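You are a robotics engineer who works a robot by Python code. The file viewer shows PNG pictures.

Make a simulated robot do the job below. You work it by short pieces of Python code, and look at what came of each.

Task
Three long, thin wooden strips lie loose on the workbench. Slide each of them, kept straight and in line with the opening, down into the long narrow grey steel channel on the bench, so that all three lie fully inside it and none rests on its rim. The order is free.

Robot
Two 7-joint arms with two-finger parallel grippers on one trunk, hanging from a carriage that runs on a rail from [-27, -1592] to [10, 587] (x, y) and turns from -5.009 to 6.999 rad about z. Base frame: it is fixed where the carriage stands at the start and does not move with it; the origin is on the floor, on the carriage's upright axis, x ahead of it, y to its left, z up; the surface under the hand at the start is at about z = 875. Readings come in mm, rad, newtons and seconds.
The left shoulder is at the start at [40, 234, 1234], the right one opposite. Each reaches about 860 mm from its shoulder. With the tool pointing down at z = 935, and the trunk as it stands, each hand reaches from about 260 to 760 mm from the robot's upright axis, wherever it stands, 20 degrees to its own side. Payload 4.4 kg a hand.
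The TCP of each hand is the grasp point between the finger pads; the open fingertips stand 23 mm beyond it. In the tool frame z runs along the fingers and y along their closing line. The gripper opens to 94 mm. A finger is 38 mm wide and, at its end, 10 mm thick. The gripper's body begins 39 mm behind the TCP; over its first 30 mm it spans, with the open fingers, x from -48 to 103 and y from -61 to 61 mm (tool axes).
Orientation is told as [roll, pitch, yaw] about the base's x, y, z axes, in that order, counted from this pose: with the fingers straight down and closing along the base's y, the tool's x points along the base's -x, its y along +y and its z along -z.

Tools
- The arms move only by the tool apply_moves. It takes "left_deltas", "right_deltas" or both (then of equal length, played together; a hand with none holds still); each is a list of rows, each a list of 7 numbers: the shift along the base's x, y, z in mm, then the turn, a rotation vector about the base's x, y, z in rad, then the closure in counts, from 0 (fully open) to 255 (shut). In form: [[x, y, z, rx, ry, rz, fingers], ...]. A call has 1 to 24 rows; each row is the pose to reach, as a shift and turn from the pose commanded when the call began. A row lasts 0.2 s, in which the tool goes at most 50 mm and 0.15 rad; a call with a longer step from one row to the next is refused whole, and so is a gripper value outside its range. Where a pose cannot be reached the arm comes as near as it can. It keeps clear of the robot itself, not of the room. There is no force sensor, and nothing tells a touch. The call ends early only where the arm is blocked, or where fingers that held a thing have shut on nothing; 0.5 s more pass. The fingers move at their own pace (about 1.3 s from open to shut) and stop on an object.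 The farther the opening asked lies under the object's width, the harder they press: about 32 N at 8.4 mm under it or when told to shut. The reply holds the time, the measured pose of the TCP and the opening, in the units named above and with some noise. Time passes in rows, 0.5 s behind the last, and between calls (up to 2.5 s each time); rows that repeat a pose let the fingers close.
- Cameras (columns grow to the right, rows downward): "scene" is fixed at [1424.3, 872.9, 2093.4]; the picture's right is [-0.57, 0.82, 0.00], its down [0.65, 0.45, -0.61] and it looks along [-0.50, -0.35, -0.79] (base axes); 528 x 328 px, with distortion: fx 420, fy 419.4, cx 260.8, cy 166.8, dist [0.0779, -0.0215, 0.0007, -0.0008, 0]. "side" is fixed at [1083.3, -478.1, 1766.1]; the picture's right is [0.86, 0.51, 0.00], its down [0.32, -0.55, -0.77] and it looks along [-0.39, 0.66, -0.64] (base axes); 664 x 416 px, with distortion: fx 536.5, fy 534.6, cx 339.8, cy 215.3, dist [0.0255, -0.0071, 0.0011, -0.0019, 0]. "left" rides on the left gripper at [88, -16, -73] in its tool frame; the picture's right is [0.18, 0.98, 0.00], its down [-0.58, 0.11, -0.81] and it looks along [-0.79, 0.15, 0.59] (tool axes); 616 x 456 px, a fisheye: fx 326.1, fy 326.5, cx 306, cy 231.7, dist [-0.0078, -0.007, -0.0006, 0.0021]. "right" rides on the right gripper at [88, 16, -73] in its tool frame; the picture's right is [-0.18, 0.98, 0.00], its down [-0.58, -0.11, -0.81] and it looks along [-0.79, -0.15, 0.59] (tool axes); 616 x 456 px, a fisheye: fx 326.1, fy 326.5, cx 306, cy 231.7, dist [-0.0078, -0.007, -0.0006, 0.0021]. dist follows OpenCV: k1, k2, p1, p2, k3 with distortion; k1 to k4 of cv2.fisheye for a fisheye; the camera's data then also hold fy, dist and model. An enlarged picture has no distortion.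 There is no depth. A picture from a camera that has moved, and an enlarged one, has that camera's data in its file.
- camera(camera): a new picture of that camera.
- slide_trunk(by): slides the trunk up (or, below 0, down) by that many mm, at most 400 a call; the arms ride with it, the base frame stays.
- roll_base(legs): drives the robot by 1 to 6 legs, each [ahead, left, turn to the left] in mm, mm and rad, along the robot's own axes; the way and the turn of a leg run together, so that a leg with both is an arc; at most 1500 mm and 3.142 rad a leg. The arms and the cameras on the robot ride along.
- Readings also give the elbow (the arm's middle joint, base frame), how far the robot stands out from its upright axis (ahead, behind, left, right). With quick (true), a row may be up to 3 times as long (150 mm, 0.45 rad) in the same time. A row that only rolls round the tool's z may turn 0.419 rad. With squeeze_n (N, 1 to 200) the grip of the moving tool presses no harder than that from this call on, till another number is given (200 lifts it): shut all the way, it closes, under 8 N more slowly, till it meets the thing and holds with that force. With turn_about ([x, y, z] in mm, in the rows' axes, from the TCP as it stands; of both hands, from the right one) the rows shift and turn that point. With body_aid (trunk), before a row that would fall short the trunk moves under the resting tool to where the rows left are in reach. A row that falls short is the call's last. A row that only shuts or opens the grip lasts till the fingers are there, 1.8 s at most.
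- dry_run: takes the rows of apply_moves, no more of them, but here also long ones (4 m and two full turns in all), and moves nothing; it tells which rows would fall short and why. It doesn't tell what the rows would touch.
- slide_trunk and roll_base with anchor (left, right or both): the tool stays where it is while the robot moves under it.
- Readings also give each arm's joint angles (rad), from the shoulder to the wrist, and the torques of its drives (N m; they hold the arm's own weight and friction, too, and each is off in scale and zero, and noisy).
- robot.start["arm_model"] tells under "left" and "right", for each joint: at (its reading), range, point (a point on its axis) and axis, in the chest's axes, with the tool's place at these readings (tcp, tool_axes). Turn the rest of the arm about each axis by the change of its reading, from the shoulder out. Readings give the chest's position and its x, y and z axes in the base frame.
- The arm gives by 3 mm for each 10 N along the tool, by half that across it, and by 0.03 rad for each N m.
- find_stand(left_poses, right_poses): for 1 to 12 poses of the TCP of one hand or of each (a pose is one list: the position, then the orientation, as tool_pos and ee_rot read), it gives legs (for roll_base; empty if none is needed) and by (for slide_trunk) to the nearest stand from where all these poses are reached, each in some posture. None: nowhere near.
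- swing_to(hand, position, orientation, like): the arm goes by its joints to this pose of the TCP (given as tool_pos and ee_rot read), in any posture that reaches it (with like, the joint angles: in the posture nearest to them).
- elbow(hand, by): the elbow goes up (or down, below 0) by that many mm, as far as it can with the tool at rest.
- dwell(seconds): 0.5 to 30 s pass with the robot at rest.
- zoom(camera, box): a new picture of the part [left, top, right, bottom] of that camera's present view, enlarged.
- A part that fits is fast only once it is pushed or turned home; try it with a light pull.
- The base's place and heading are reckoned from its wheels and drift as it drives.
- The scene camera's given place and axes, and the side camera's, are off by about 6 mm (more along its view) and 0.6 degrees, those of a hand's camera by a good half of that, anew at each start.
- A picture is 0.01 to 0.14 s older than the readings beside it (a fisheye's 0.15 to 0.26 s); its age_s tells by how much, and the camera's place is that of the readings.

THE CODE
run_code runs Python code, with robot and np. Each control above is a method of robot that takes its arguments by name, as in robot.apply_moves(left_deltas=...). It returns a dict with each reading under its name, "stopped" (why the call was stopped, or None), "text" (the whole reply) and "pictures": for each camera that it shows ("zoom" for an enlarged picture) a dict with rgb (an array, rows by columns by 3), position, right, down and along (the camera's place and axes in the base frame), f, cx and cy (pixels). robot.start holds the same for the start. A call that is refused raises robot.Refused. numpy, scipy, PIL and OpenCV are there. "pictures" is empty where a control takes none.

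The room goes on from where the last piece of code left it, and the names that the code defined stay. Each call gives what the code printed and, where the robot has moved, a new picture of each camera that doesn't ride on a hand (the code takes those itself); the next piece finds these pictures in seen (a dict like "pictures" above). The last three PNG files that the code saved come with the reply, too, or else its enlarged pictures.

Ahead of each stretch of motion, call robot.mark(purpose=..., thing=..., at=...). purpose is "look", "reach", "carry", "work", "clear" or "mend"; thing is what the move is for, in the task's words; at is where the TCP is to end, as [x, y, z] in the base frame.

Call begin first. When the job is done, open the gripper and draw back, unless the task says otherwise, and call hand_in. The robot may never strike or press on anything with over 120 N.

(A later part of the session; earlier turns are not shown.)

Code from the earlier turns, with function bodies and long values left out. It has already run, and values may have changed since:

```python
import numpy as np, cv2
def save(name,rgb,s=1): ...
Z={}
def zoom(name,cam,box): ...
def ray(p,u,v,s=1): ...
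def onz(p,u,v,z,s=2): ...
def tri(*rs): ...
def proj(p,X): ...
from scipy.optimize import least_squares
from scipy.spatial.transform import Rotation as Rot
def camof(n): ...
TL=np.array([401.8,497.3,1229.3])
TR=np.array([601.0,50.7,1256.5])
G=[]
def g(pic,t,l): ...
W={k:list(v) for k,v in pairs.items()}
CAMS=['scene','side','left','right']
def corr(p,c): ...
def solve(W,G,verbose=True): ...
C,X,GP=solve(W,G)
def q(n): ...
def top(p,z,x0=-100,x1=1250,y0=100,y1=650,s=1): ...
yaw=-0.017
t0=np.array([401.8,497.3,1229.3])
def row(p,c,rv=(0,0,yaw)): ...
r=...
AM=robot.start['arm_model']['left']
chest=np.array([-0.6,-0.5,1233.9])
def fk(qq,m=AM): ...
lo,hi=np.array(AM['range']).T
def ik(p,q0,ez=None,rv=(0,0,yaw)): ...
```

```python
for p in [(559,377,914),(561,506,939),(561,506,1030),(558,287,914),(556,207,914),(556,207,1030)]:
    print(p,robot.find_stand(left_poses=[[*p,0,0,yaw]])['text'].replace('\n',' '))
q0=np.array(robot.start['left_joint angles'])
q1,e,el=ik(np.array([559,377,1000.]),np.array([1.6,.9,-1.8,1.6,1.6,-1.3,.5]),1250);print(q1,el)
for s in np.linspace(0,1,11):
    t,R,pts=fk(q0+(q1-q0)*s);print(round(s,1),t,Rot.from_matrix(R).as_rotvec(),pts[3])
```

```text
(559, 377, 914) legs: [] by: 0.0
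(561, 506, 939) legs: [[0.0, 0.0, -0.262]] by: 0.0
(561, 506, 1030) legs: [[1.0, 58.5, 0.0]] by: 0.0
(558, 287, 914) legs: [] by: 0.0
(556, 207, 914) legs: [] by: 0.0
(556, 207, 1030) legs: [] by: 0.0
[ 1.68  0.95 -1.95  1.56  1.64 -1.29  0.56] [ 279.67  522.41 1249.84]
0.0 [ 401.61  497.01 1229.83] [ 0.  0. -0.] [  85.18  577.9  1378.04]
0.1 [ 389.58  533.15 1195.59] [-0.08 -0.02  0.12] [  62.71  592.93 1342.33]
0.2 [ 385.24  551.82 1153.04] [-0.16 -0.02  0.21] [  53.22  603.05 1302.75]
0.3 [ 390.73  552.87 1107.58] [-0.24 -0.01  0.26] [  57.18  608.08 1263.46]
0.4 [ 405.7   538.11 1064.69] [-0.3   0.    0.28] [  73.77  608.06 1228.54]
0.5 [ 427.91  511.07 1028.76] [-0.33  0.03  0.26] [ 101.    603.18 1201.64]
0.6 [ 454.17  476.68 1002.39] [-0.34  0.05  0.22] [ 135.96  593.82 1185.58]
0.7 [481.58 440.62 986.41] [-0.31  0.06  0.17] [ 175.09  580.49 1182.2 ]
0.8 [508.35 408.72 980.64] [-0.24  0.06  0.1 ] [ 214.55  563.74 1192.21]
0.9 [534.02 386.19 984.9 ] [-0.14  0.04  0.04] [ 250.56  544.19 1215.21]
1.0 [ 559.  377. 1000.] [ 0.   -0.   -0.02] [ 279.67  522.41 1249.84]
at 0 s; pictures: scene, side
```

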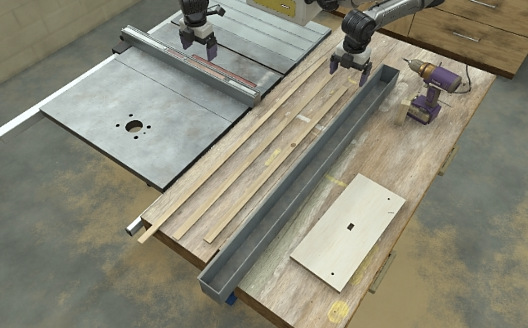

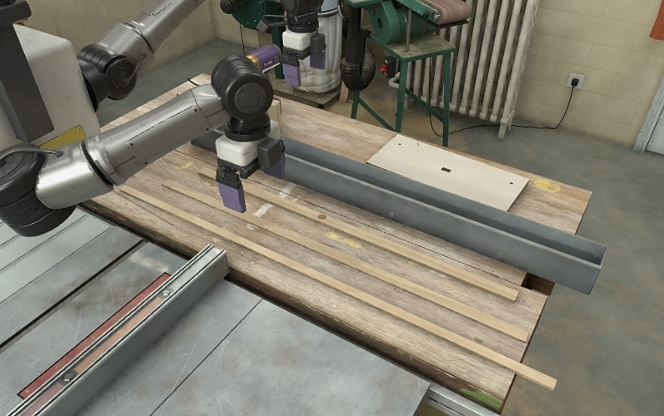

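```python
tip=onz(q('sc_e1'),688,44,1098);print('drill tip',tip,'chuck',onz(q('sc_e1'),900,160,1098))
for z,ez in [(1100,1330),(1120,1350),(1100,1370),(1140,1370),(1140,1320)]:
    q1,e,el=ik(np.array([559,377,z*1.]),np.array([1.9,.9,-1.8,1.6,1.6,-1.3,.5]),ez);print(z,ez,q1,el)
    for s in np.linspace(0.3,.9,7):
        t,R,pts=fk(q0+(q1-q0)*s);print('  ',round(s,1),t,Rot.from_matrix(R).as_rotvec(),pts[3])
```

```text
drill tip [  69.2   562.12 1098.  ] chuck [  82.14  625.01 1098.  ]
1100 1330 [ 2.04  0.91 -2.2   1.57  1.86 -1.33  0.52] [ 270.23  514.58 1329.6 ]
   0.3 [ 390.61  539.67 1116.62] [-0.31 -0.01  0.24] [  56.5   608.45 1258.88]
   0.4 [ 410.29  517.01 1080.87] [-0.39  0.01  0.24] [  78.56  607.53 1225.83]
   0.5 [ 436.93  482.85 1055.36] [-0.44  0.03  0.2 ] [ 112.09  601.42 1204.75]
   0.6 [ 465.81  443.93 1041.82] [-0.44  0.06  0.15] [ 152.21  590.63 1198.91]
   0.7 [ 493.42  407.64 1039.85] [-0.39  0.07  0.08] [ 193.37  575.83 1209.73]
   0.8 [ 518.23  380.96 1048.45] [-0.3   0.07  0.02] [ 229.98  557.76 1236.76]
   0.9 [ 540.16  369.58 1067.77] [-0.17  0.05 -0.01] [ 256.96  537.13 1277.89]
1120 1350 [ 2.12  0.89 -2.27  1.57  1.92 -1.33  0.5 ] [ 267.67  509.14 1349.49]
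   0.3 [ 391.57  535.75 1116.07] [-0.34 -0.01  0.23] [  57.43  608.57 1256.2 ]
   0.4 [ 412.72  510.39 1081.52] [-0.42  0.01  0.22] [  81.49  607.16 1223.51]
   0.5 [ 440.49  473.74 1058.18] [-0.47  0.04  0.18] [ 117.12  600.34 1204.09]
   0.6 [ 469.78  433.24 1047.46] [-0.47  0.06  0.12] [ 158.81  588.7  1201.25]
   0.7 [ 497.07  396.86 1048.52] [-0.41  0.08  0.06] [ 200.38  572.99 1216.17]
   0.8 [ 521.09  371.95 1060.27] [-0.31  0.07  0.  ] [ 235.74  554.   1247.93]
   0.9 [ 541.93  364.27 1083.16] [-0.17  0.05 -0.03] [ 259.56  532.5  1293.78]
1100 1370 [ 2.19  0.82 -2.46  1.57  2.   -1.19  0.47] [ 273.53  494.85 1369.26]
   0.3 [ 394.99  525.27 1099.97] [-0.39 -0.    0.23] [  61.06  608.75 1248.7 ]
   0.4 [ 417.95  492.73 1062.65] [-0.48  0.02  0.21] [  88.78  605.96 1215.62]
   0.5 [ 446.2   449.37 1037.98] [-0.53  0.05  0.16] [ 128.19  597.24 1197.77]
   0.6 [ 474.32  404.49 1026.4 ] [-0.52  0.08  0.1 ] [ 172.89  583.38 1198.46]
   0.7 [ 499.45  367.73 1026.32] [-0.46  0.1   0.03] [ 215.88  565.31 1218.48]
   0.8 [ 521.59  347.55 1036.79] [-0.35  0.09 -0.02] [ 250.5   543.99 1256.26]
   0.9 [ 541.79  349.88 1059.68] [-0.19  0.06 -0.04] [ 271.1   520.28 1308.22]
1140 1370 [ 2.2   0.86 -2.34  1.56  1.98 -1.32  0.48] [ 264.7   502.43 1369.39]
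   0.3 [ 392.82  531.53 1115.09] [-0.36 -0.01  0.23] [  58.8   608.67 1253.13]
   0.4 [ 415.49  503.3  1081.74] [-0.45  0.02  0.21] [  85.05  606.66 1220.85]
   0.5 [ 444.36  464.05 1060.63] [-0.5   0.04  0.16] [ 122.92  598.99 1203.23]
   0.6 [ 473.96  421.94 1052.73] [-0.5   0.07  0.1 ] [ 166.2   586.34 1203.59]
   0.7 [ 500.83  385.55 1056.78] [-0.44  0.09  0.03] [ 208.05  569.53 1222.81]
   0.8 [ 524.02  362.61 1071.64] [-0.33  0.08 -0.02] [ 241.9   549.43 1259.42]
   0.9 [ 543.79  358.84 1098.22] [-0.18  0.05 -0.04] [ 262.17  526.84 1309.95]
1140 1320 [ 1.99  0.95 -2.    1.56  1.81 -1.49  0.53] [ 266.06  521.07 1319.82]
   0.3 [ 388.12  546.02 1134.18] [-0.28 -0.02  0.24] [  54.87  608.16 1263.77]
   0.4 [ 406.51  528.55 1102.92] [-0.35  0.    0.24] [  74.92  607.98 1231.28]
   0.5 [ 432.65  499.59 1080.96] [-0.4   0.02  0.21] [ 106.27  602.88 1209.68]
   0.6 [ 462.16  464.53 1070.52] [-0.4   0.05  0.15] [ 144.54  593.27 1202.17]
   0.7 [ 491.28  429.35 1071.78] [-0.36  0.06  0.09] [ 184.65  579.67 1210.33]
   0.8 [ 517.69  399.91 1083.88] [-0.28  0.06  0.03] [ 221.36  562.69 1234.01]
   0.9 [ 540.44  381.27 1106.35] [-0.15  0.04 -0.01] [ 249.84  542.96 1271.53]
at 0 s; pictures: none, as the robot has not moved
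```

```python
chest=np.array([-0.6,-0.5,1303.9])
q1,e,el=ik(np.array([559,377,1080.]),np.array([1.7,.9,-1.9,1.6,1.6,-1.3,.5]),1330);print(q1,el)
for s in np.linspace(0,1,11):
    t,R,pts=fk(q0+(q1-q0)*s);print('  ',round(s,1),t,Rot.from_matrix(R).as_rotvec(),pts[3])
for p in [(559,377,914),(561,506,939),(561,506,1030),(558,287,914),(556,207,914),(556,207,1030)]:
    print(p,*ik(np.array(p),q1,1290))
def uv(p): 
    c,s=np.cos(yaw),np.sin(yaw);return np.array([p[0]*c+p[1]*s,-p[0]*s+p[1]*c,p[2]])
print('chan near inner',uv(onz(q('sc_e1'),441,139,975.5)),uv(onz(q('sc_e1'),658,226,975.5)),'floor',uv(onz(q('sc_e1'),380,365,894)))
print('chan far inner',uv(tri(ray(q('sc_e2'),362,250,2),ray(q('sd_e2'),785,360,2))[0]),uv(tri(ray(q('sc_e2'),608,430,2),ray(q('sd_e2'),862,134,2))[0]))
print('A far',uv(tri(ray(q('sc_e3'),258,459,2),ray(q('sd_e3'),925,600,2))[0]),uv(tri(ray(q('sc_e3'),323,504,2),ray(q('sd_e3'),969,482,2))[0]))
print('A near',uv(tri(ray(q('sc_L'),143,144,2),ray(q('sd_e4'),175,463,2))[0]),uv(tri(ray(q('sc_L'),196,167,2),ray(q('sd_e4'),251,412,2))[0]))
for k in X:
    if k[0] in 'ABC': print(k,uv(X[k]))
print('B near -y',uv(onz(q('sd_e4'),707,399,896)))
```

```text
[ 1.73  0.95 -1.99  1.56  1.67 -1.29  0.56] [ 279.42  521.89 1329.9 ]
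   0.0 [ 401.61  497.01 1299.83] [ 0.  0. -0.] [  85.18  577.9  1448.04]
   0.1 [ 389.15  532.93 1265.69] [-0.08 -0.02  0.12] [  62.22  593.01 1412.19]
   0.2 [ 384.78  550.97 1223.2 ] [-0.17 -0.02  0.21] [  52.66  603.14 1372.38]
   0.3 [ 390.6   551.06 1177.99] [-0.25 -0.01  0.26] [  56.93  608.13 1332.98]
   0.4 [ 406.12  535.18 1135.72] [-0.31  0.01  0.28] [  74.15  608.02 1298.26]
   0.5 [ 428.86  507.1  1100.81] [-0.35  0.03  0.26] [ 102.15  603.02 1272.01]
   0.6 [ 455.45  472.   1075.78] [-0.35  0.05  0.22] [ 137.81  593.53 1257.13]
   0.7 [ 482.88  435.83 1061.32] [-0.32  0.06  0.16] [ 177.33  580.07 1255.44]
   0.8 [ 509.4   404.61 1057.12] [-0.25  0.06  0.09] [ 216.68  563.24 1267.55]
   0.9 [ 534.63  383.67 1063.01] [-0.14  0.04  0.03] [ 251.89  543.65 1292.9 ]
   1.0 [ 559.  377. 1080.] [ 0.   -0.   -0.02] [ 279.42  521.89 1329.9 ]
(559, 377, 914) [ 1.6   0.75 -2.35  1.36  1.8  -0.83  0.5 ] 0.0016132923437930805 [ 330.1   471.64 1289.38]
(561, 506, 939) [ 1.6   0.89 -2.33  1.15  1.95 -0.92  0.11] 0.0027309305871559145 [ 293.69  510.21 1289.19]
(561, 506, 1030) [ 1.55  1.05 -1.88  1.28  1.66 -1.26  0.2 ] 0.0005916666773405729 [ 251.47  543.83 1290.21]
(558, 287, 914) [ 1.59  0.62 -2.32  1.44  1.72 -0.84  0.74] 0.0012428170119423703 [ 357.92  432.85 1289.5 ]
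(556, 207, 914) [ 1.59  0.47 -2.32  1.46  1.7  -0.84  0.91] 0.0012666067317677354 [ 383.43  384.54 1289.51]
(556, 207, 1030) [ 1.56  0.67 -1.87  1.62  1.54 -1.27  0.94] 0.00039184895112682447 [ 351.65  442.58 1290.13]
chan near inner [-25.42 482.52 975.5 ] [-26.13 548.84 975.5 ] floor [-24.24 483.51 894.  ]
chan far inner [1129.28  483.28  976.51] [1129.02  550.3   976.58]
A far [1127.59  206.63  897.35] [1127.35  228.02  896.98]
A near [-21.72 205.67 898.76] [-22.38 226.6  898.31]
A far -y [1126.62  206.47  897.5 ]
A far +y [1127.28  227.37  897.52]
B far -y [1051.62  284.38  894.  ]
B far +y [1052.13  310.61  895.58]
C far -y [1001.69  372.48  898.5 ]
C far +y [1002.01  400.79  899.36]
A near -y [-20.91 205.67 898.57]
A near +y [-21.56 226.22 898.69]
B near +y [ 53.69 309.59 896.34]
C near -y [103.2  372.59 899.79]
C near +y [103.32 400.39 900.33]
B near -y [ 53.61 282.57 896.  ]
at 0 s; pictures: none, as the robot has not moved
```

```python
def xy(u,v,z):
    c,s=np.cos(yaw),np.sin(yaw);return np.array([u*c-v*s,u*s+v*c,z])
def show(r):
    print('stopped',r['stopped'],'t',r['time_s'],'tcp',r['left_tool_pos'],'uv',uv(r['left_tool_pos']),'rot',r['left_ee_rot'],'open',r['left_opening'])
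    print(' q',r['left_joint angles'],'elbow',r['left_elbow'],'chest',r['chest position'],'tau',r['left_joint torques'])
gC=xy(552.6,386.6,914.5)
robot.mark(purpose='reach',thing='wooden strip nearest the channel',at=gC.tolist())
r=robot.slide_trunk(by=70);show(r)
r=robot.swing_to(hand='left',position=[float(gC[0]),float(gC[1]),1080.],orientation=[0,0,yaw],like=q1.tolist());show(r);print(r['text'])
cmd=np.array([gC[0],gC[1],1080.])
Z['l1']=robot.camera(camera='left')['pictures']['left'];save('l1.png',Z['l1']['rgb'],2)
```

```text
stopped None t 1.4 tcp [402.0, 498.2, 1298.6] uv [ 393.47  504.96 1298.6 ] rot [-0.001, 0.002, 0.0] open 94.0
 q [-0.108, 1.953, 0.234, 1.843, 1.969, -1.576, 0.339] elbow [86.7, 579.8, 1447.7] chest [0.3, -0.3, 1305.1] tau [10.58, 17.04, 7.44, -0.87, 0.04, -0.22, -0.03]
stopped None t 5.9 tcp [558.7, 377.1, 1079.8] uv [ 552.21  386.54 1079.8 ] rot [0.003, 0.001, -0.018] open 94.0
 q [1.677, 0.962, -1.906, 1.564, 1.634, -1.326, 0.565] elbow [277.2, 524.0, 1319.0] chest [0.4, -0.2, 1304.8] tau [19.52, -2.16, 7.82, 1.19, 0.04, -0.26, 0.0]
time_s: 5.9
left_tool_pos: [558.7, 377.1, 1079.8]
left_ee_rot: [0.003, 0.001, -0.018]
left_opening: 94.0
left_joint angles: [1.677, 0.962, -1.906, 1.564, 1.634, -1.326, 0.565]
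left_joint torques: [19.52, -2.16, 7.82, 1.19, 0.04, -0.26, 0.0]
left_elbow: [277.2, 524.0, 1319.0]
right_tool_pos: [600.5, 51.1, 1326.1]
right_ee_rot: [-0.002, 0.0, 0.001]
right_opening: 94.2
right_joint angles: [1.77, -0.04, -1.312, 0.918, -1.562, 1.888, -2.157]
right_joint torques: [26.88, 1.06, 2.61, -1.6, 0.55, -0.03, 0.05]
right_elbow: [405.7, -187.6, 1386.7]
trunk travel left (down, up): [-441.0, 329.0]
robot x, y, heading: [-1.6, 0.7, 0.0]
stands out: [655.0, 94.0, 601.0, 294.0]
chest position: [0.4, -0.2, 1304.8]
chest axes: [[1.0, 0.0, -0.0001], [0.0, 1.0, 0.0], [0.0001, 0.0, 1.0]]
at 6 s; pictures: scene, side, l1.png
```

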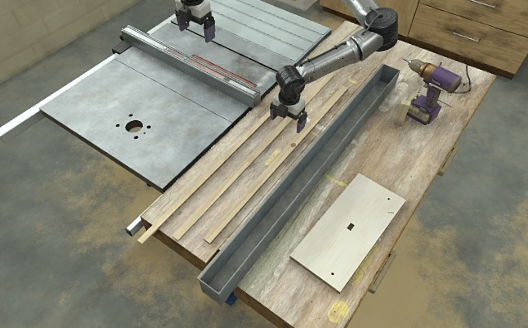

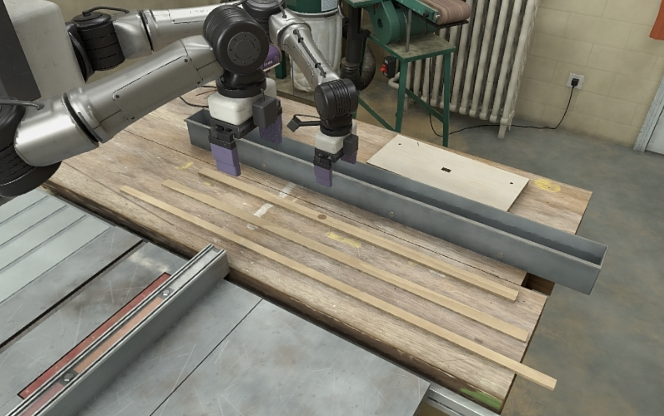

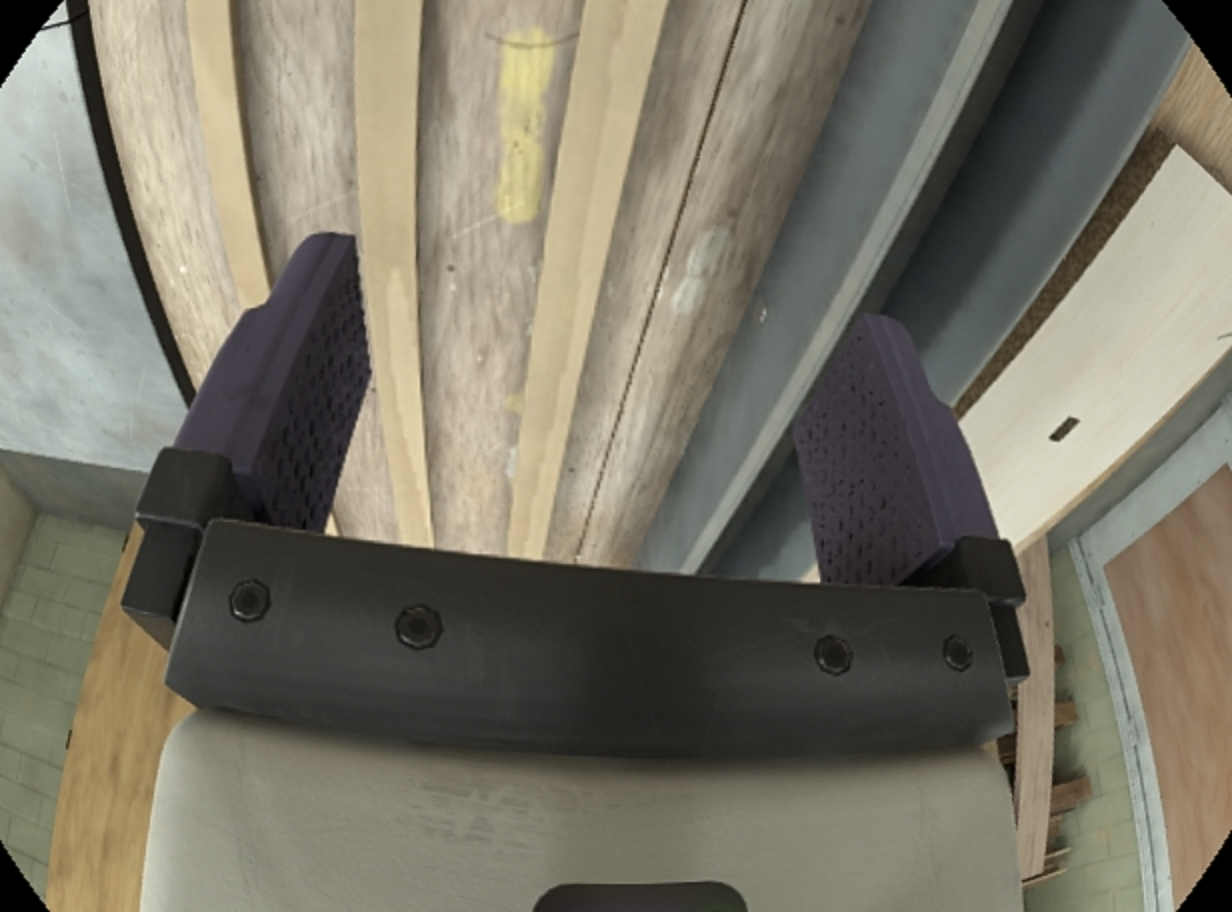

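```python
for n,u,v in [('spot3',451,268),('ringend',486,36),('wspot',183,269),('rivet1',762,316),('board1',1177,145)]:
    print(n,onz(q('l1'),u,v,X[n][2]),X[n])
print('C edges',uv(onz(q('l1'),585,0,900)),uv(onz(q('l1'),668,0,900)),uv(onz(q('l1'),508,550,900)),uv(onz(q('l1'),544,550,900)))
zoom('sd_e5','side',[165,90,250,160])
zoom('sd_L1','side',[300,125,375,195])
zoom('sc_L1','scene',[260,92,320,140])
```

```text
spot3 [675.12 316.48 889.89] [674.69 314.95 889.89]
ringend [552.76 327.07 889.79] [552.33 326.41 889.79]
wspot [685.01 156.61 890.05] [684.41 156.19 890.05]
rivet1 [663.46 471.34 909.73] [661.17 466.89 909.73]
board1 [493.96 647.22 906.54] [494.68 643.31 906.54]
C edges [524.11 372.58 900.  ] [518.11 402.3  900.  ] [935.93 374.38 900.  ] [929.41 403.29 900.  ]
sd_e5 (415, 664, 3) {'position': array([1083.3, -478.1, 1766.1]), 'right': array([0.86, 0.51, 0.  ]), 'down': array([ 0.32, -0.55, -0.77]), 'along': array([-0.39,  0.66, -0.64]), 'f': 3171.3, 'cx': 1110.7, 'cy': 741.9, 'age_s': 0.05}
sd_L1 (415, 664, 3) {'position': array([1083.3, -478.1, 1766.1]), 'right': array([0.86, 0.51, 0.  ]), 'down': array([ 0.32, -0.55, -0.77]), 'along': array([-0.39,  0.66, -0.64]), 'f': 3171.3, 'cx': 345.1, 'cy': 535.3, 'age_s': 0.05}
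sc_L1 (328, 528, 3) {'position': array([1424.3,  872.9, 2093.4]), 'right': array([-0.57,  0.82,  0.  ]), 'down': array([ 0.65,  0.45, -0.61]), 'along': array([-0.5 , -0.35, -0.79]), 'f': 2875.6, 'cx': 64.3, 'cy': 511.7, 'age_s': 0.052}
at 6 s; pictures: sd_e5.png, sd_L1.png, sc_L1.png
```

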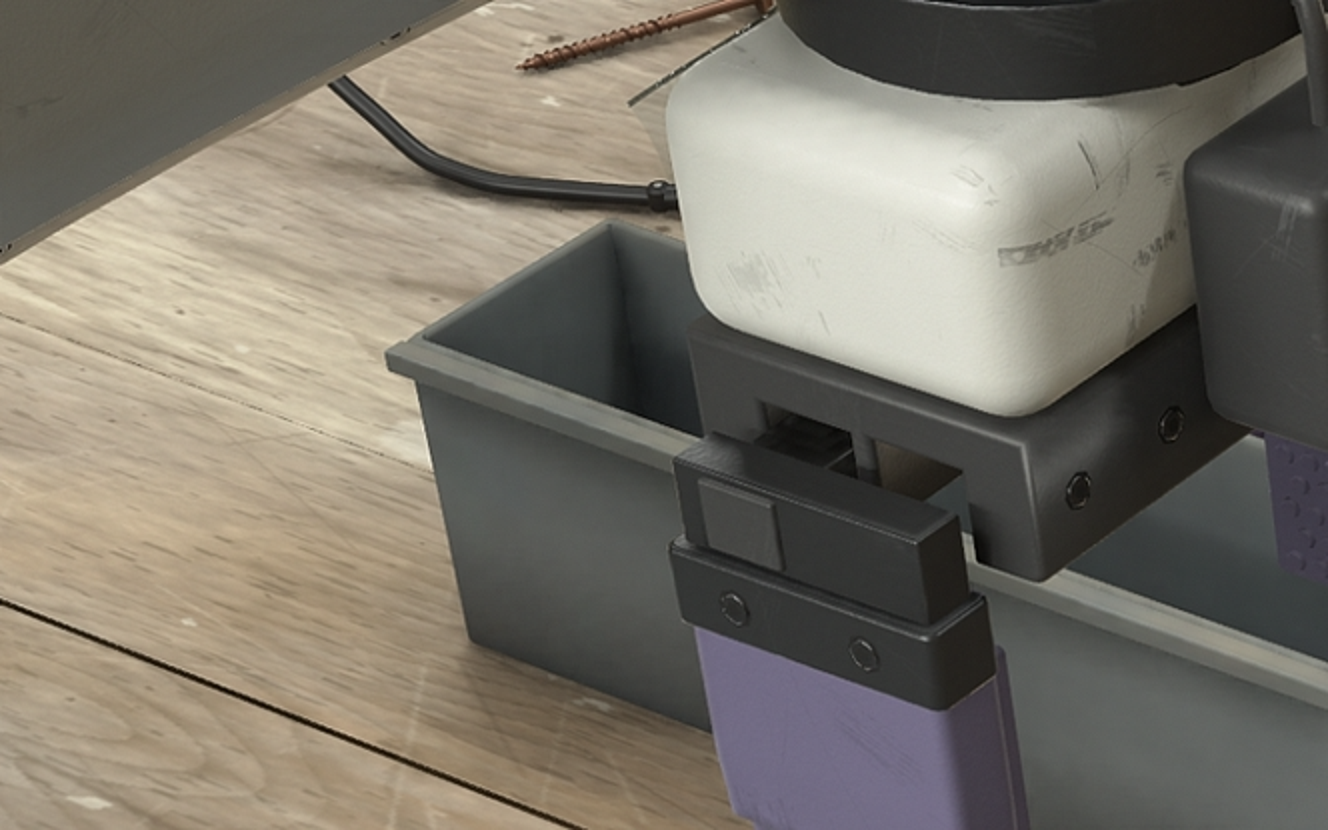

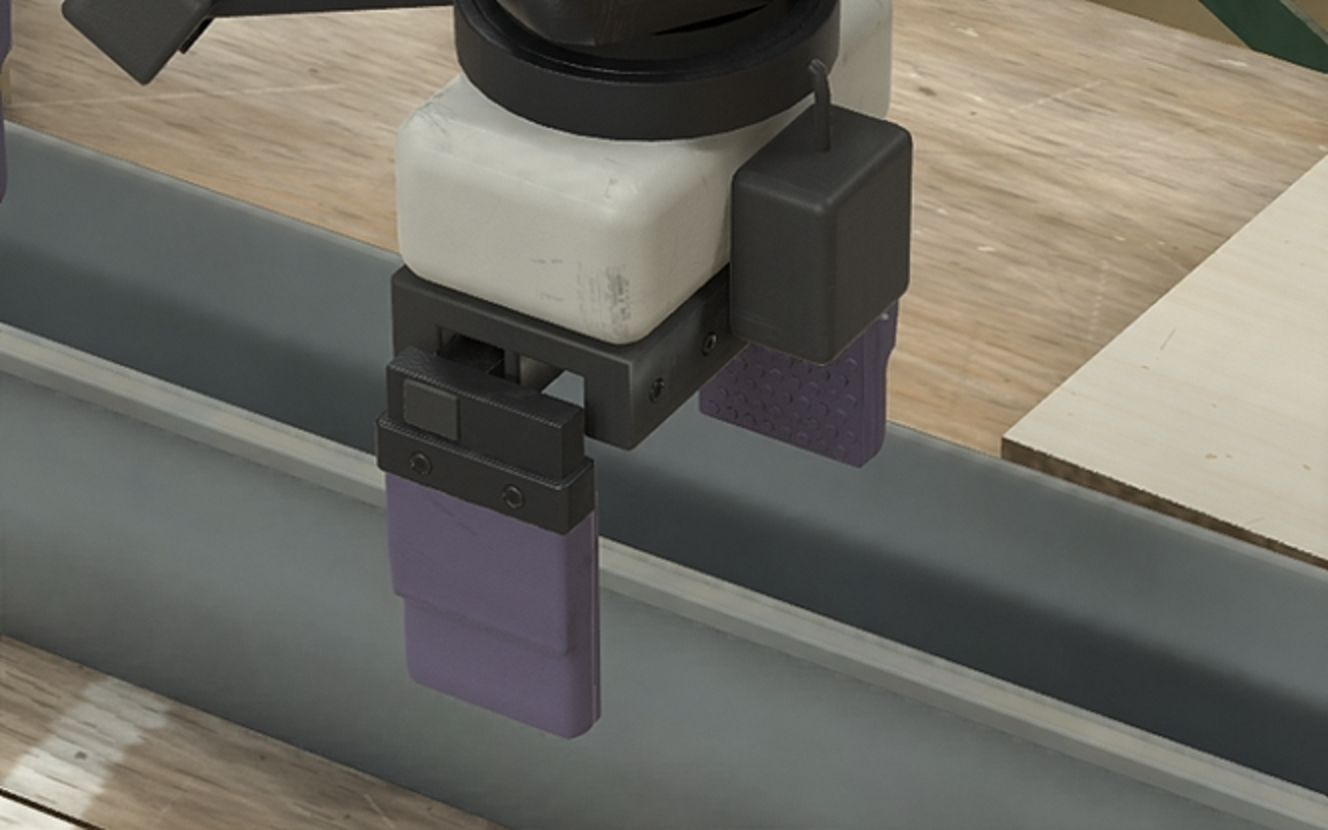

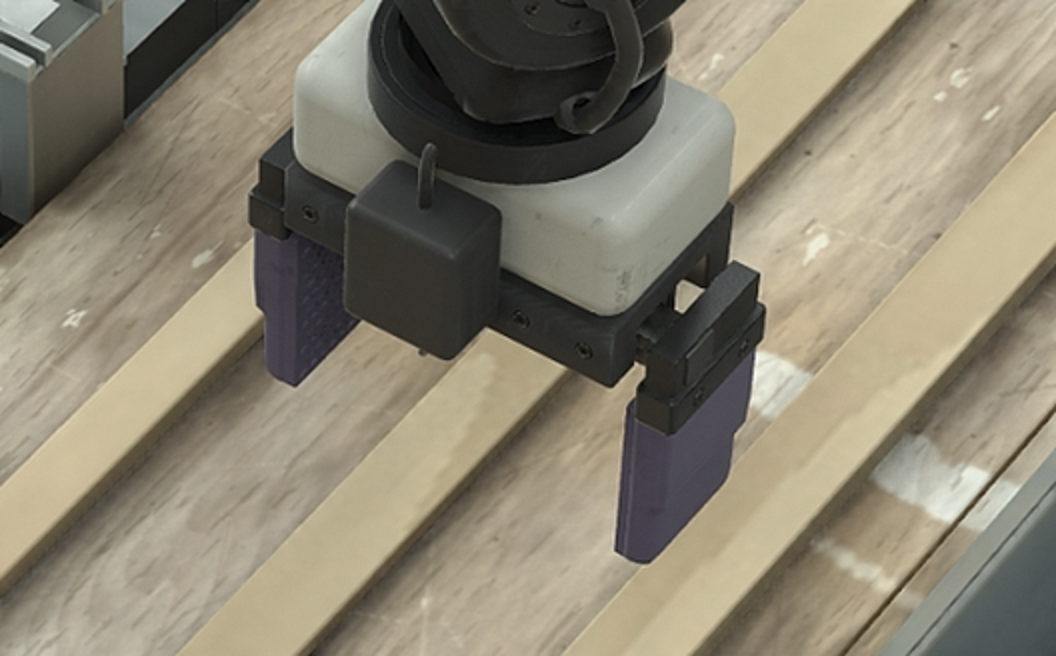

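```python
POS={'L0':(TL,[-.001,0,0]),'R0':(TR,[-.002,0,.001]),'L1':(np.array([558.7,377.1,1079.8]),[.003,.001,-.018]),'R1':(np.array([600.5,51.1,1326.1]),[-.002,0,.001])}
G2=[(pic,'L0' if t is TL else 'R0',k,a,b,u,v) for pic,t,k,a,b,u,v in G]
def g2(pic,t,l):
    for k,sx,sy,u,v in l: G2.append((pic,t,k,sx,sy,u,v))
g2('sd_e5','R1',[('s1',1,-1,1078,490),('s2',1,-1,1171,424),('f',-1,-1,734,608),('f',1,-1,863,654)])
g2('sd_L1','L1',[('s1',1,-1,657,389),('s2',1,-1,709,342),('f',-1,-1,420,463),('f',1,-1,513,496),('t',1,1,863,467),('t',-1,1,700,411),('t',1,-1,602,717)])
g2('sc_L1','L1',[('s1',1,-1,309,213),('s2',1,1,520,319),('s1',1,1,584,350),('f',1,1,699,398),('f',-1,1,743,348),('t',1,-1,296,386),('t',1,1,615,551)])
PICPOSE={'left0':'L0','l_a':'L0','right0':'R0','r_a':'R0','l1':'L1'}
for n,u,v in [('spot3',451,268),('ringend',486,36),('wspot',183,269),('board1',1177,145)]: W[n].append(('l1',u,v))
W['board1'].append(('sd_L1',1002,435))
W['cn-']=[('sc_e1',441,139),('sd_e5',423,337)]
W['cn+']=[('sc_e1',658,226),('sd_e5',610,229)]
W['cnlip']=[('sc_e1',415,118),('sd_e5',385,351)]
W['cf-']=[('sc_e2',362,250),('sd_e2',785,360)]
W['cf+']=[('sc_e2',608,430),('sd_e2',862,134)]
W['A far -y']=[('sc_e3',258,459),('sd_e3',925,600)];W['A far +y']=[('sc_e3',323,504),('sd_e3',969,482)]
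W['A near -y']=[('sc_L',143,144),('sd_e4',175,463)];W['A near +y']=[('sc_L',196,167),('sd_e4',251,412)]
BENCH=['spot','spot2','spot3','spot4','yel','spot5','wspot','dspot','ringend','w3','d3']
def solve2(verbose=True):
    names=list(W);pn=list(POS)
    X0=[tri(*[ray(q(a),u,v,2) for a,u,v in W[n]])[0] for n in names]
    o1=33;o2=o1+6*len(pn)
    x0=np.r_[np.ravel([C[c]*[1,1,1,1e3,1e3,1e3] for c in CAMS]),GP,890,np.zeros(6*len(pn)),np.ravel(X0)]
    def res(x,lab=False):
        Cc={c:x[6*i:6*i+6]*[1,1,1,1e-3,1e-3,1e-3] for i,c in enumerate(CAMS)}
        D={n:x[o1+6*i:o1+6*i+6]*[1,1,1,1e-3,1e-3,1e-3] for i,n in enumerate(pn)}
        Q={}
        def qq(n):
            if n not in Q:
                p=corr(Z[n],Cc[camof(n)])
                if n in PICPOSE:
                    d=D[PICPOSE[n]].copy();d[:3]+=np.cross(d[3:],p['position']-POS[PICPOSE[n]][0]);p=corr(p,d)
                Q[n]=p
            return Q[n]
        sx,y1,y2,sz,fx,fy,fz,tx=x[24:32];r=[];L=[]
        for i,c in enumerate(CAMS):
            s=1 if i<2 else .55
            r+=list(x[6*i:6*i+3]/(6*s))+list(x[6*i+3:6*i+6]/(9*s));L+=[c]*6
        RR={}
        for n in pn:
            r+=list(D[n][:3]/.6)+list(D[n][3:]/.003);L+=[n]*6
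            RR[n]=(Rot.from_rotvec(D[n][3:])*Rot.from_euler('xyz',POS[n][1])).as_matrix()
        for pic,t,k,a,b,u,v in G2:
            o={'s1':(a*sx,b*y1,sz),'s2':(a*sx,b*y2,sz),'f':(a*fx,b*fy,fz),'t':(a*tx,b*47,-23)}[k]
            e=proj(qq(pic),POS[t][0]+D[t][:3]+RR[t]@o)[0]*2+.5-[u,v]
            sg=(3 if k=='t' else 1.2)*(1.5 if pic[0] in 'lr' else 1)
            r+=list(e/sg);L+=[(pic,k,a,b)]*2
        for i,n in enumerate(names):
            P3=x[o2+3*i:o2+3*i+3]
            if n in BENCH: r.append((P3[2]-x[32])/.2);L.append((n,'z'))
            for a,u,v in W[n]:
                e=proj(qq(a),P3)[0]*2+.5-[u,v];r+=list(e/1.2);L+=[(n,a)]*2
        return (np.array(r),L) if lab else np.array(r)
    s=least_squares(res,x0,loss='soft_l1',f_scale=1.5,max_nfev=15)
    r,L=res(s.x,True);sd=np.sqrt(np.diag(np.linalg.inv(s.jac.T@s.jac)))
    print('rms',r.std(),'bench',s.x[32],sd[32]);print(s.x[:24].reshape(4,6));print(s.x[24:32]);print(pn);print(s.x[o1:o2].reshape(-1,6))
    print([(l,round(e,1)) for l,e in zip(L,r) if abs(e)>2])
    for i,n in enumerate(names):
        if n[0] in 'ABCc': print(n,uv(s.x[o2+3*i:o2+3*i+3]),sd[o2+3*i:o2+3*i+3])
    return {c:s.x[6*i:6*i+6]*[1,1,1,1e-3,1e-3,1e-3] for i,c in enumerate(CAMS)},{n:s.x[o2+3*i:o2+3*i+3] for i,n in enumerate(names)},s.x[24:32]
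C,X,GP=solve2()
r=robot.dry_run(left_deltas=[[*map(float,xy(*p)-cmd),0,0,0,100] for p in [(552.6,387,914),(552.6,387,1025),(552.6,516.5,1025),(552.6,516.5,939),(552.6,516.5,1025),(552.6,297,1025),(552.6,297,914),(552.6,297,1025),(552.6,217,1025),(552.6,217,914)]]);print(r['text'])
```

```text
rms 0.5814469865860291 bench 891.2501806135731 0.7170495050740489
[[ 1.14  8.6   3.71 -5.49 -0.11  3.83]
 [-6.8  -0.37 -1.64 -4.58 -1.32  3.1 ]
 [ 1.    2.1  -1.69 -9.09 -4.26  0.72]
 [-1.99  2.52  2.46  2.75 -0.26 -0.58]]
[26.2  39.28 21.49 47.68  9.97 62.32 32.22 18.43]
['L0', 'R0', 'L1', 'R1']
[[ 0.4  -0.35  0.05  0.75 -1.02  0.62]
 [-0.44  0.78 -0.29  1.78 -1.3   0.08]
 [-0.13 -0.47  0.55 -0.63 -1.36 -0.97]
 [ 0.21  0.09 -0.28  0.36  0.13  0.2 ]]
[(('sc_L', 'f', 1, 1), np.float64(2.4)), (('sd_R', 't', 1, -1), np.float64(-2.1)), (('A far +y', 'sc_e3'), np.float64(-2.4))]
A far -y [1126.12  207.63  898.72] [1.12 0.97 0.84]
A far +y [1126.24  228.82  898.42] [1.12 1.03 0.92]
B far -y [1050.4   285.18  895.43] [1.08 1.11 1.17]
B far +y [1050.93  311.33  897.03] [1.05 1.03 1.06]
C far -y [1000.64  373.04  899.98] [1.   1.02 1.07]
C far +y [1000.99  401.21  900.98] [0.99 0.99 1.05]
A near -y [-18.39 206.3  899.66] [1.42 1.04 0.93]
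A near +y [-19.13 227.14 899.31] [1.42 1.04 0.93]
B near +y [ 56.6  309.84 897.36] [1.41 1.04 1.08]
C near -y [105.82 372.66 900.85] [1.32 1.   1.08]
C near +y [105.92 400.35 901.41] [1.3  1.   1.06]
chan far +y top [1129.56  553.59  977.36] [1.16 1.18 1.03]
chan far -y top [1130.69  474.66  977.01] [1.16 1.17 1.03]
cn- [-20.74 482.67 977.98] [1.33 1.01 0.85]
cn+ [-20.75 548.87 977.51] [1.36 1.05 0.92]
cnlip [-24.07 472.78 978.15] [1.33 1.01 0.83]
cf- [1127.68  483.69  977.93] [1.09 1.03 0.81]
cf+ [1127.45  550.55  978.11] [1.1  1.07 0.85]
every row is in reach
at 6 s; pictures: scene, side
```

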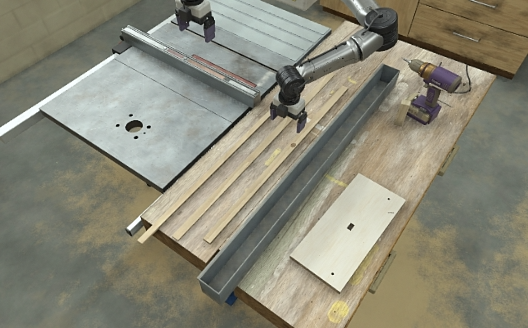

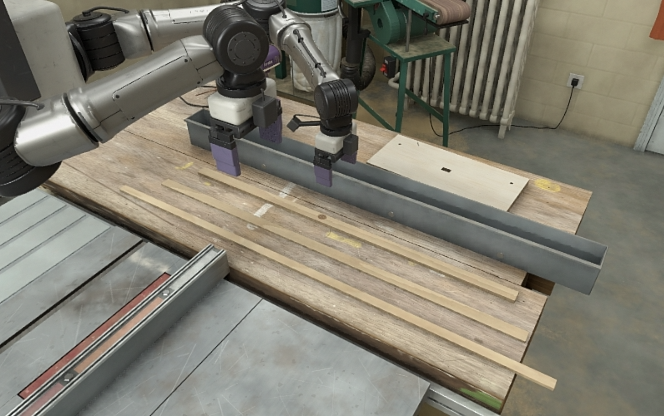

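```python
UC=553.5
def cnt(w): return float(np.clip(255*(1-w/94),0,255))
cmdR=Rot.from_rotvec([0,0,yaw])
def go(pts,**kw):
    """pts: (u,v,z,counts[,pitch[,dyaw]]) in bench axes"""
    global cmd,cmdR,last
    rows=[]
    for p in pts:
        pit=p[4] if len(p)>4 else 0; dy=p[5] if len(p)>5 else 0
        R=Rot.from_euler('xyz',[0,pit,yaw+dy]);t=xy(*p[:3])
        rows.append([*map(float,t-cmd),*map(float,(R*cmdR.inv()).as_rotvec()),float(p[3])])
    r=robot.apply_moves(left_deltas=rows,**kw);show(r);last=r
    if r['stopped'] is None: cmd=t;cmdR=R
    else: print(r['text'])
    return r
robot.mark(purpose='reach',thing='wooden strip nearest the channel',at=xy(UC,387,915.5).tolist())
c=cnt(46)
r=go([(553,386.8,1060,c),(UC,387,1022,c),(UC,387,982,c),(UC,387,950,c),(UC,387,930,c),(UC,387,920,c),(UC,387,915.5,c)])
Z['l2']=robot.camera(camera='left')['pictures']['left'];save('l2.png',Z['l2']['rgb'],2)
def zat(name,cam,Pt,w=70):
    u,v=proj(q(cam+'0'),np.array(Pt,float))[0];h=w*.62
    r=robot.zoom(camera=cam,box=[int(u-w/2),int(v-h/2),int(u+w/2),int(v+h/2)]);Z[name]=r['pictures']['zoom'];save(name+'.png',Z[name]['rgb'],2)
zat('sd_g1','side',cmd+[0,0,10]);zat('sc_g1','scene',cmd+[0,0,10])
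```

```text
stopped None t 7.8 tcp [560.0, 377.4, 915.1] uv [553.5  386.87 915.1 ] rot [0.003, 0.001, -0.018] open 45.4
 q [1.375, 0.843, -1.939, 1.354, 1.545, -1.045, 0.525] elbow [299.8, 494.0, 1241.6] chest [0.2, -0.9, 1305.8] tau [20.64, 2.45, 6.03, 2.11, -0.12, -0.1, 0.06]
at 8 s; pictures: scene, side, l2.png, sd_g1.png, sc_g1.png
```

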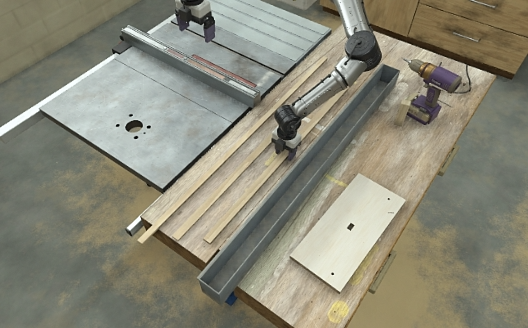

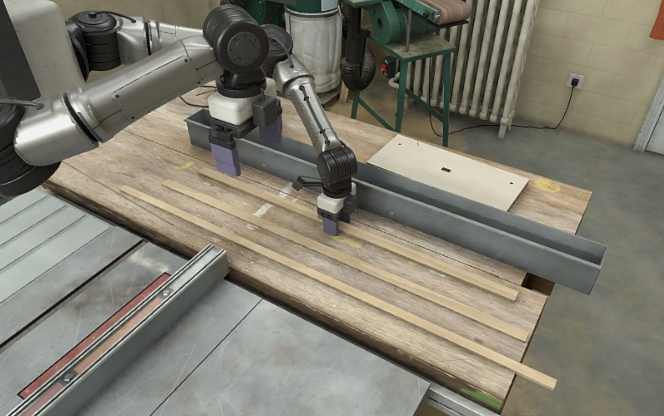

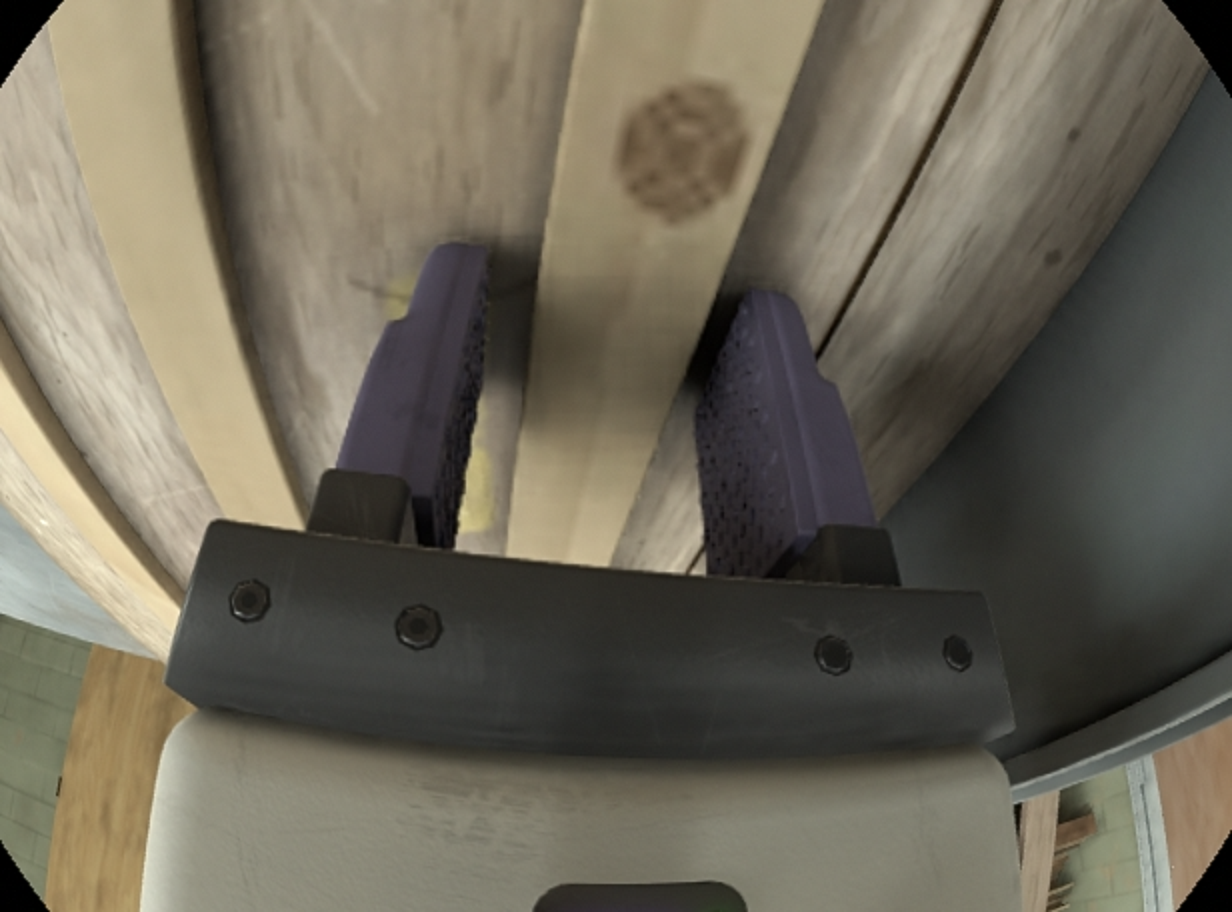

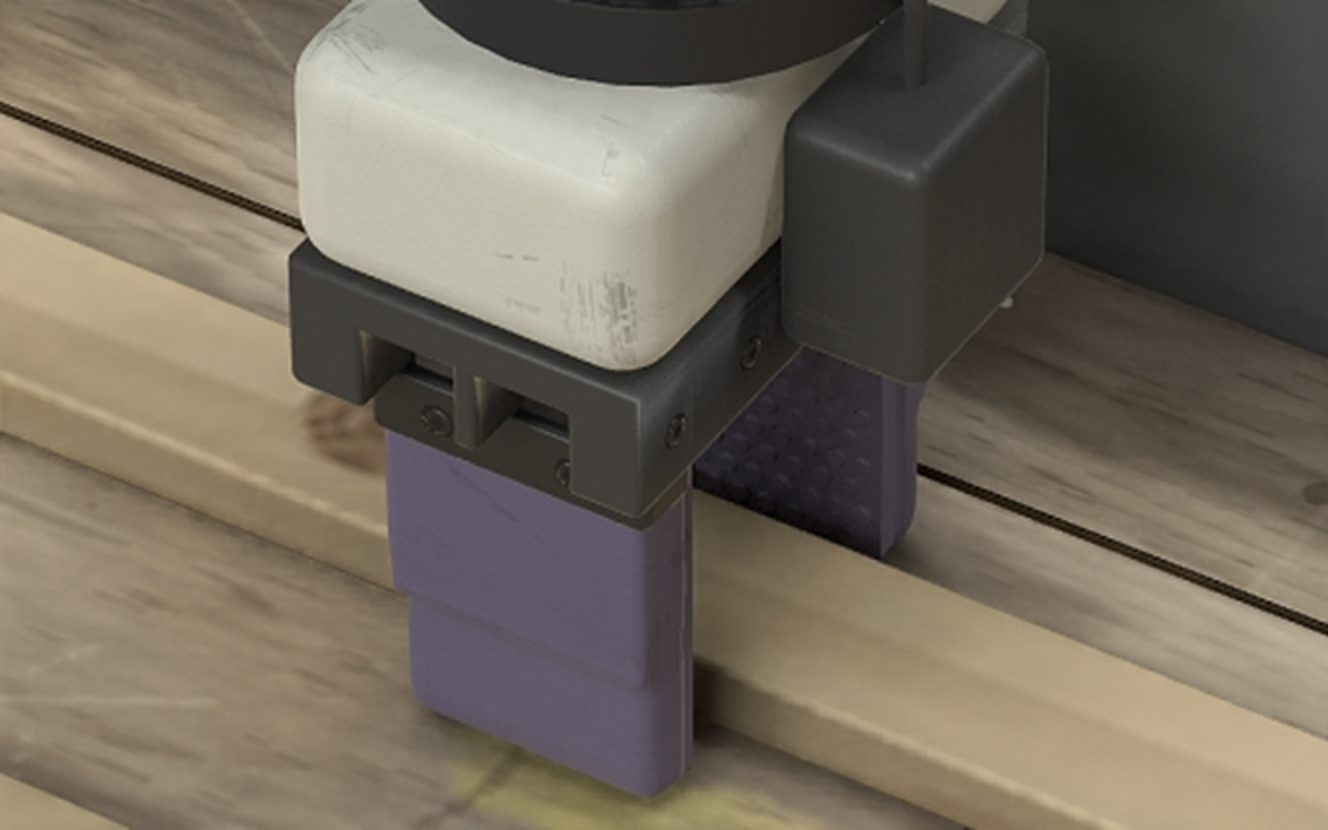

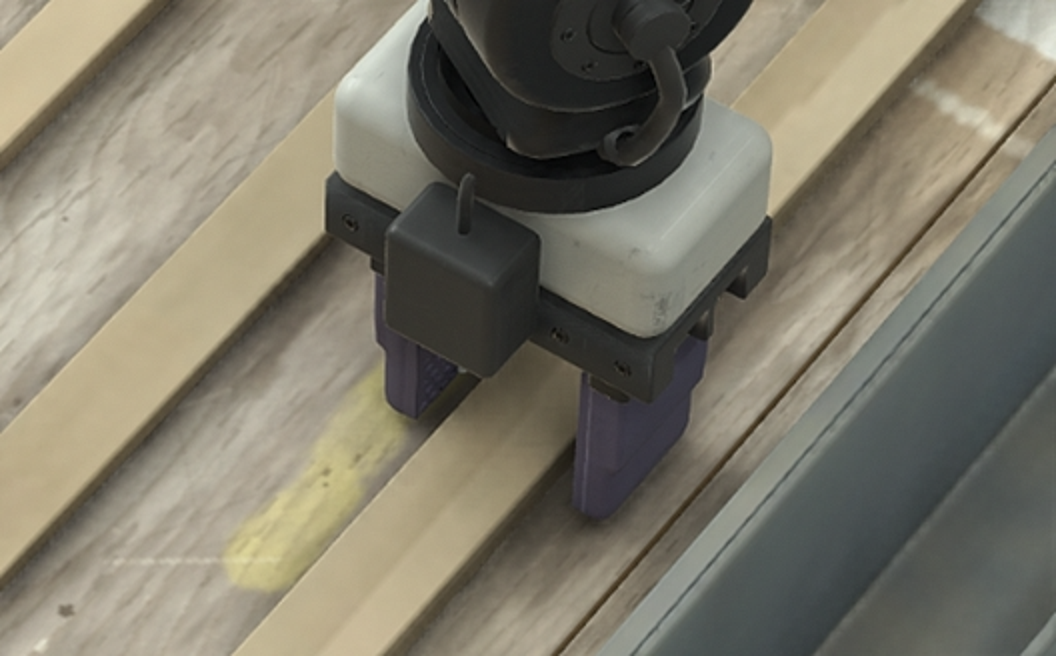

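```python
POS['L2']=(np.array(last['left_tool_pos']),last['left_ee_rot']);PICPOSE['l2']='L2'
g2('sd_g1','L2',[('s1',1,-1,677,430),('s2',1,-1,751,352)])
g2('sc_g1','L2',[('s1',1,-1,349,221),('s2',1,1,559,335),('s1',1,1,622,368)])
W['knot'].append(('l2',683,153));W['ringend'].append(('l2',349,282))
W['d5']=[('l2',1074,134),('sd_mid',664,317),('l_a',923,655)]
W['d5']=[('l2',1074,134),('l_a',923,655),('sd_mid',599,314)]
W['d6']=[('l2',1053,257),('sd_mid',664,317),('l1',841,19)]
BENCH+=['d5','d6']
C,X,GP=solve2()
print('C edges',[uv(onz(q('l2'),u,v,901.3)) for u,v in [(585,0),(826,0),(506,550),(612,562)]])
```

```text
rms 0.6108126431296595 bench 890.8444727433872 0.5705348941802137
[[ 2.57  9.34  4.65 -5.48 -0.06  3.74]
 [-5.93 -1.3  -0.99 -4.67 -1.31  3.05]
 [ 0.89  2.1  -1.66 -9.18 -4.54  1.04]
 [-2.12  2.54  2.53  2.69 -0.51 -0.64]]
[26.29 39.31 21.51 47.75  9.99 62.37 32.23 18.45]
['L0', 'R0', 'L1', 'R1', 'L2']
[[ 0.39 -0.03 -0.09  0.32 -0.92  0.61]
 [-0.22  0.56 -0.38  1.69 -1.4  -0.18]
 [ 0.11 -0.36  0.21 -1.49 -2.41 -1.29]
 [ 0.24  0.05 -0.4   0.56  0.18  0.18]
 [-0.52 -0.21  0.73  1.36 -1.3   0.32]]
[(('sc_L', 'f', 1, 1), np.float64(2.4)), (('sd_R', 't', 1, -1), np.float64(-2.3)), (('A far +y', 'sc_e3'), np.float64(-2.5)), (('ringend', 'l2'), np.float64(2.6))]
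A far -y [1127.08  207.55  898.16] [0.95 0.87 0.73]
A far +y [1127.21  228.76  897.86] [0.95 0.93 0.83]
B far -y [1051.27  285.19  894.85] [0.95 1.02 1.09]
B far +y [1051.79  311.38  896.46] [0.91 0.94 0.97]
C far -y [1001.45  373.17  899.41] [0.87 0.93 0.99]
C far +y [1001.8   401.38  900.43] [0.87 0.9  0.95]
A near -y [-18.98 206.27 899.09] [1.25 0.95 0.83]
A near +y [-19.71 227.14 898.73] [1.24 0.95 0.83]
B near +y [ 56.13 309.95 896.78] [1.28 0.96 1.  ]
C near -y [105.42 372.84 900.27] [1.19 0.92 1.  ]
C near +y [105.53 400.58 900.84] [1.18 0.92 0.97]
chan far +y top [1130.55  553.94  976.89] [1.   1.09 0.94]
chan far -y top [1131.67  474.91  976.55] [1.   1.09 0.96]
cn- [-21.29 483.01 977.5 ] [1.16 0.92 0.77]
cn+ [-21.3  549.29 977.03] [1.19 0.95 0.83]
cnlip [-24.63 473.11 977.67] [1.15 0.92 0.74]
cf- [1128.66  483.95  977.47] [0.93 0.94 0.71]
cf+ [1128.43  550.9   977.65] [0.94 0.97 0.74]
C edges [array([487.3 , 372.17, 901.3 ]), array([479.51, 401.54, 901.3 ]), array([626.83, 371.93, 901.3 ]), array([627.67, 401.73, 901.3 ])]
at 8 s; pictures: none, as the robot has not moved
```

```python
r=go([(UC,387,915.5,255)])
assert 22<r['left_opening']<32
VC=516.8
robot.mark(purpose='carry',thing='wooden strip nearest the channel',at=xy(UC,VC,941).tolist())
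r=go([(UC,387,921,255),(UC,387,936,255),(UC,388,960,255),(UC,392,987,255),(UC,400,1010,255),(UC,412,1024,255)])
Z['l3']=robot.camera(camera='left')['pictures']['left'];save('l3.png',Z['l3']['rgb'],2)
def ends(tag,u0,u1,v,z,w=70,extra=[]):
    ims=[]
    for cam,pre in (('scene','sc'),('side','sd')):
        rowi=[]
        for e,u in (('n',u0),('f',u1)):
            a,b=proj(q(cam+'0'),xy(u,v,z))[0];ww=w*(1 if cam=='scene' else 1.25);h=ww*.62
            n=f'{pre}_{tag}{e}';Z[n]=robot.zoom(camera=cam,box=[int(a-ww/2),int(b-h/2),int(a+ww/2),int(b+h/2)])['pictures']['zoom']
            im=np.zeros((416,664,3),np.uint8);g_=Z[n]['rgb'];im[:g_.shape[0],:g_.shape[1]]=g_;rowi.append(im)
        ims.append(np.hstack(rowi))
    save(f'ends_{tag}.png',np.vstack(ims))
def endpt(tag,e,a,b):
    o=664 if e=='f' else 0
    x,er=tri(ray(q(f'sc_{tag}{e}'),a[0]-o,a[1]),ray(q(f'sd_{tag}{e}'),b[0]-o,b[1]-416));return uv(x),er
ends('c1',105,1001,412,1009,90)
```

```text
stopped None t 8.6 tcp [559.8, 377.3, 915.0] uv [553.31 386.76 915.  ] rot [0.003, 0.001, -0.018] open 29.5
 q [1.375, 0.843, -1.939, 1.356, 1.543, -1.044, 0.527] elbow [299.8, 494.0, 1241.6] chest [0.2, -0.9, 1305.8] tau [20.91, 1.76, 6.12, 1.87, -0.07, -0.16, 0.06]
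stopped None t 10.3 tcp [560.9, 400.3, 1021.8] uv [ 554.01  409.78 1021.8 ] rot [0.003, 0.001, -0.018] open 29.4
 q [1.578, 0.956, -1.929, 1.48, 1.606, -1.223, 0.499] elbow [278.8, 523.1, 1297.3] chest [0.3, -0.6, 1305.5] tau [20.42, 0.33, 7.14, 1.9, -0.12, -0.07, 0.06]
at 10 s; pictures: scene, side, l3.png, ends_c1.png
```

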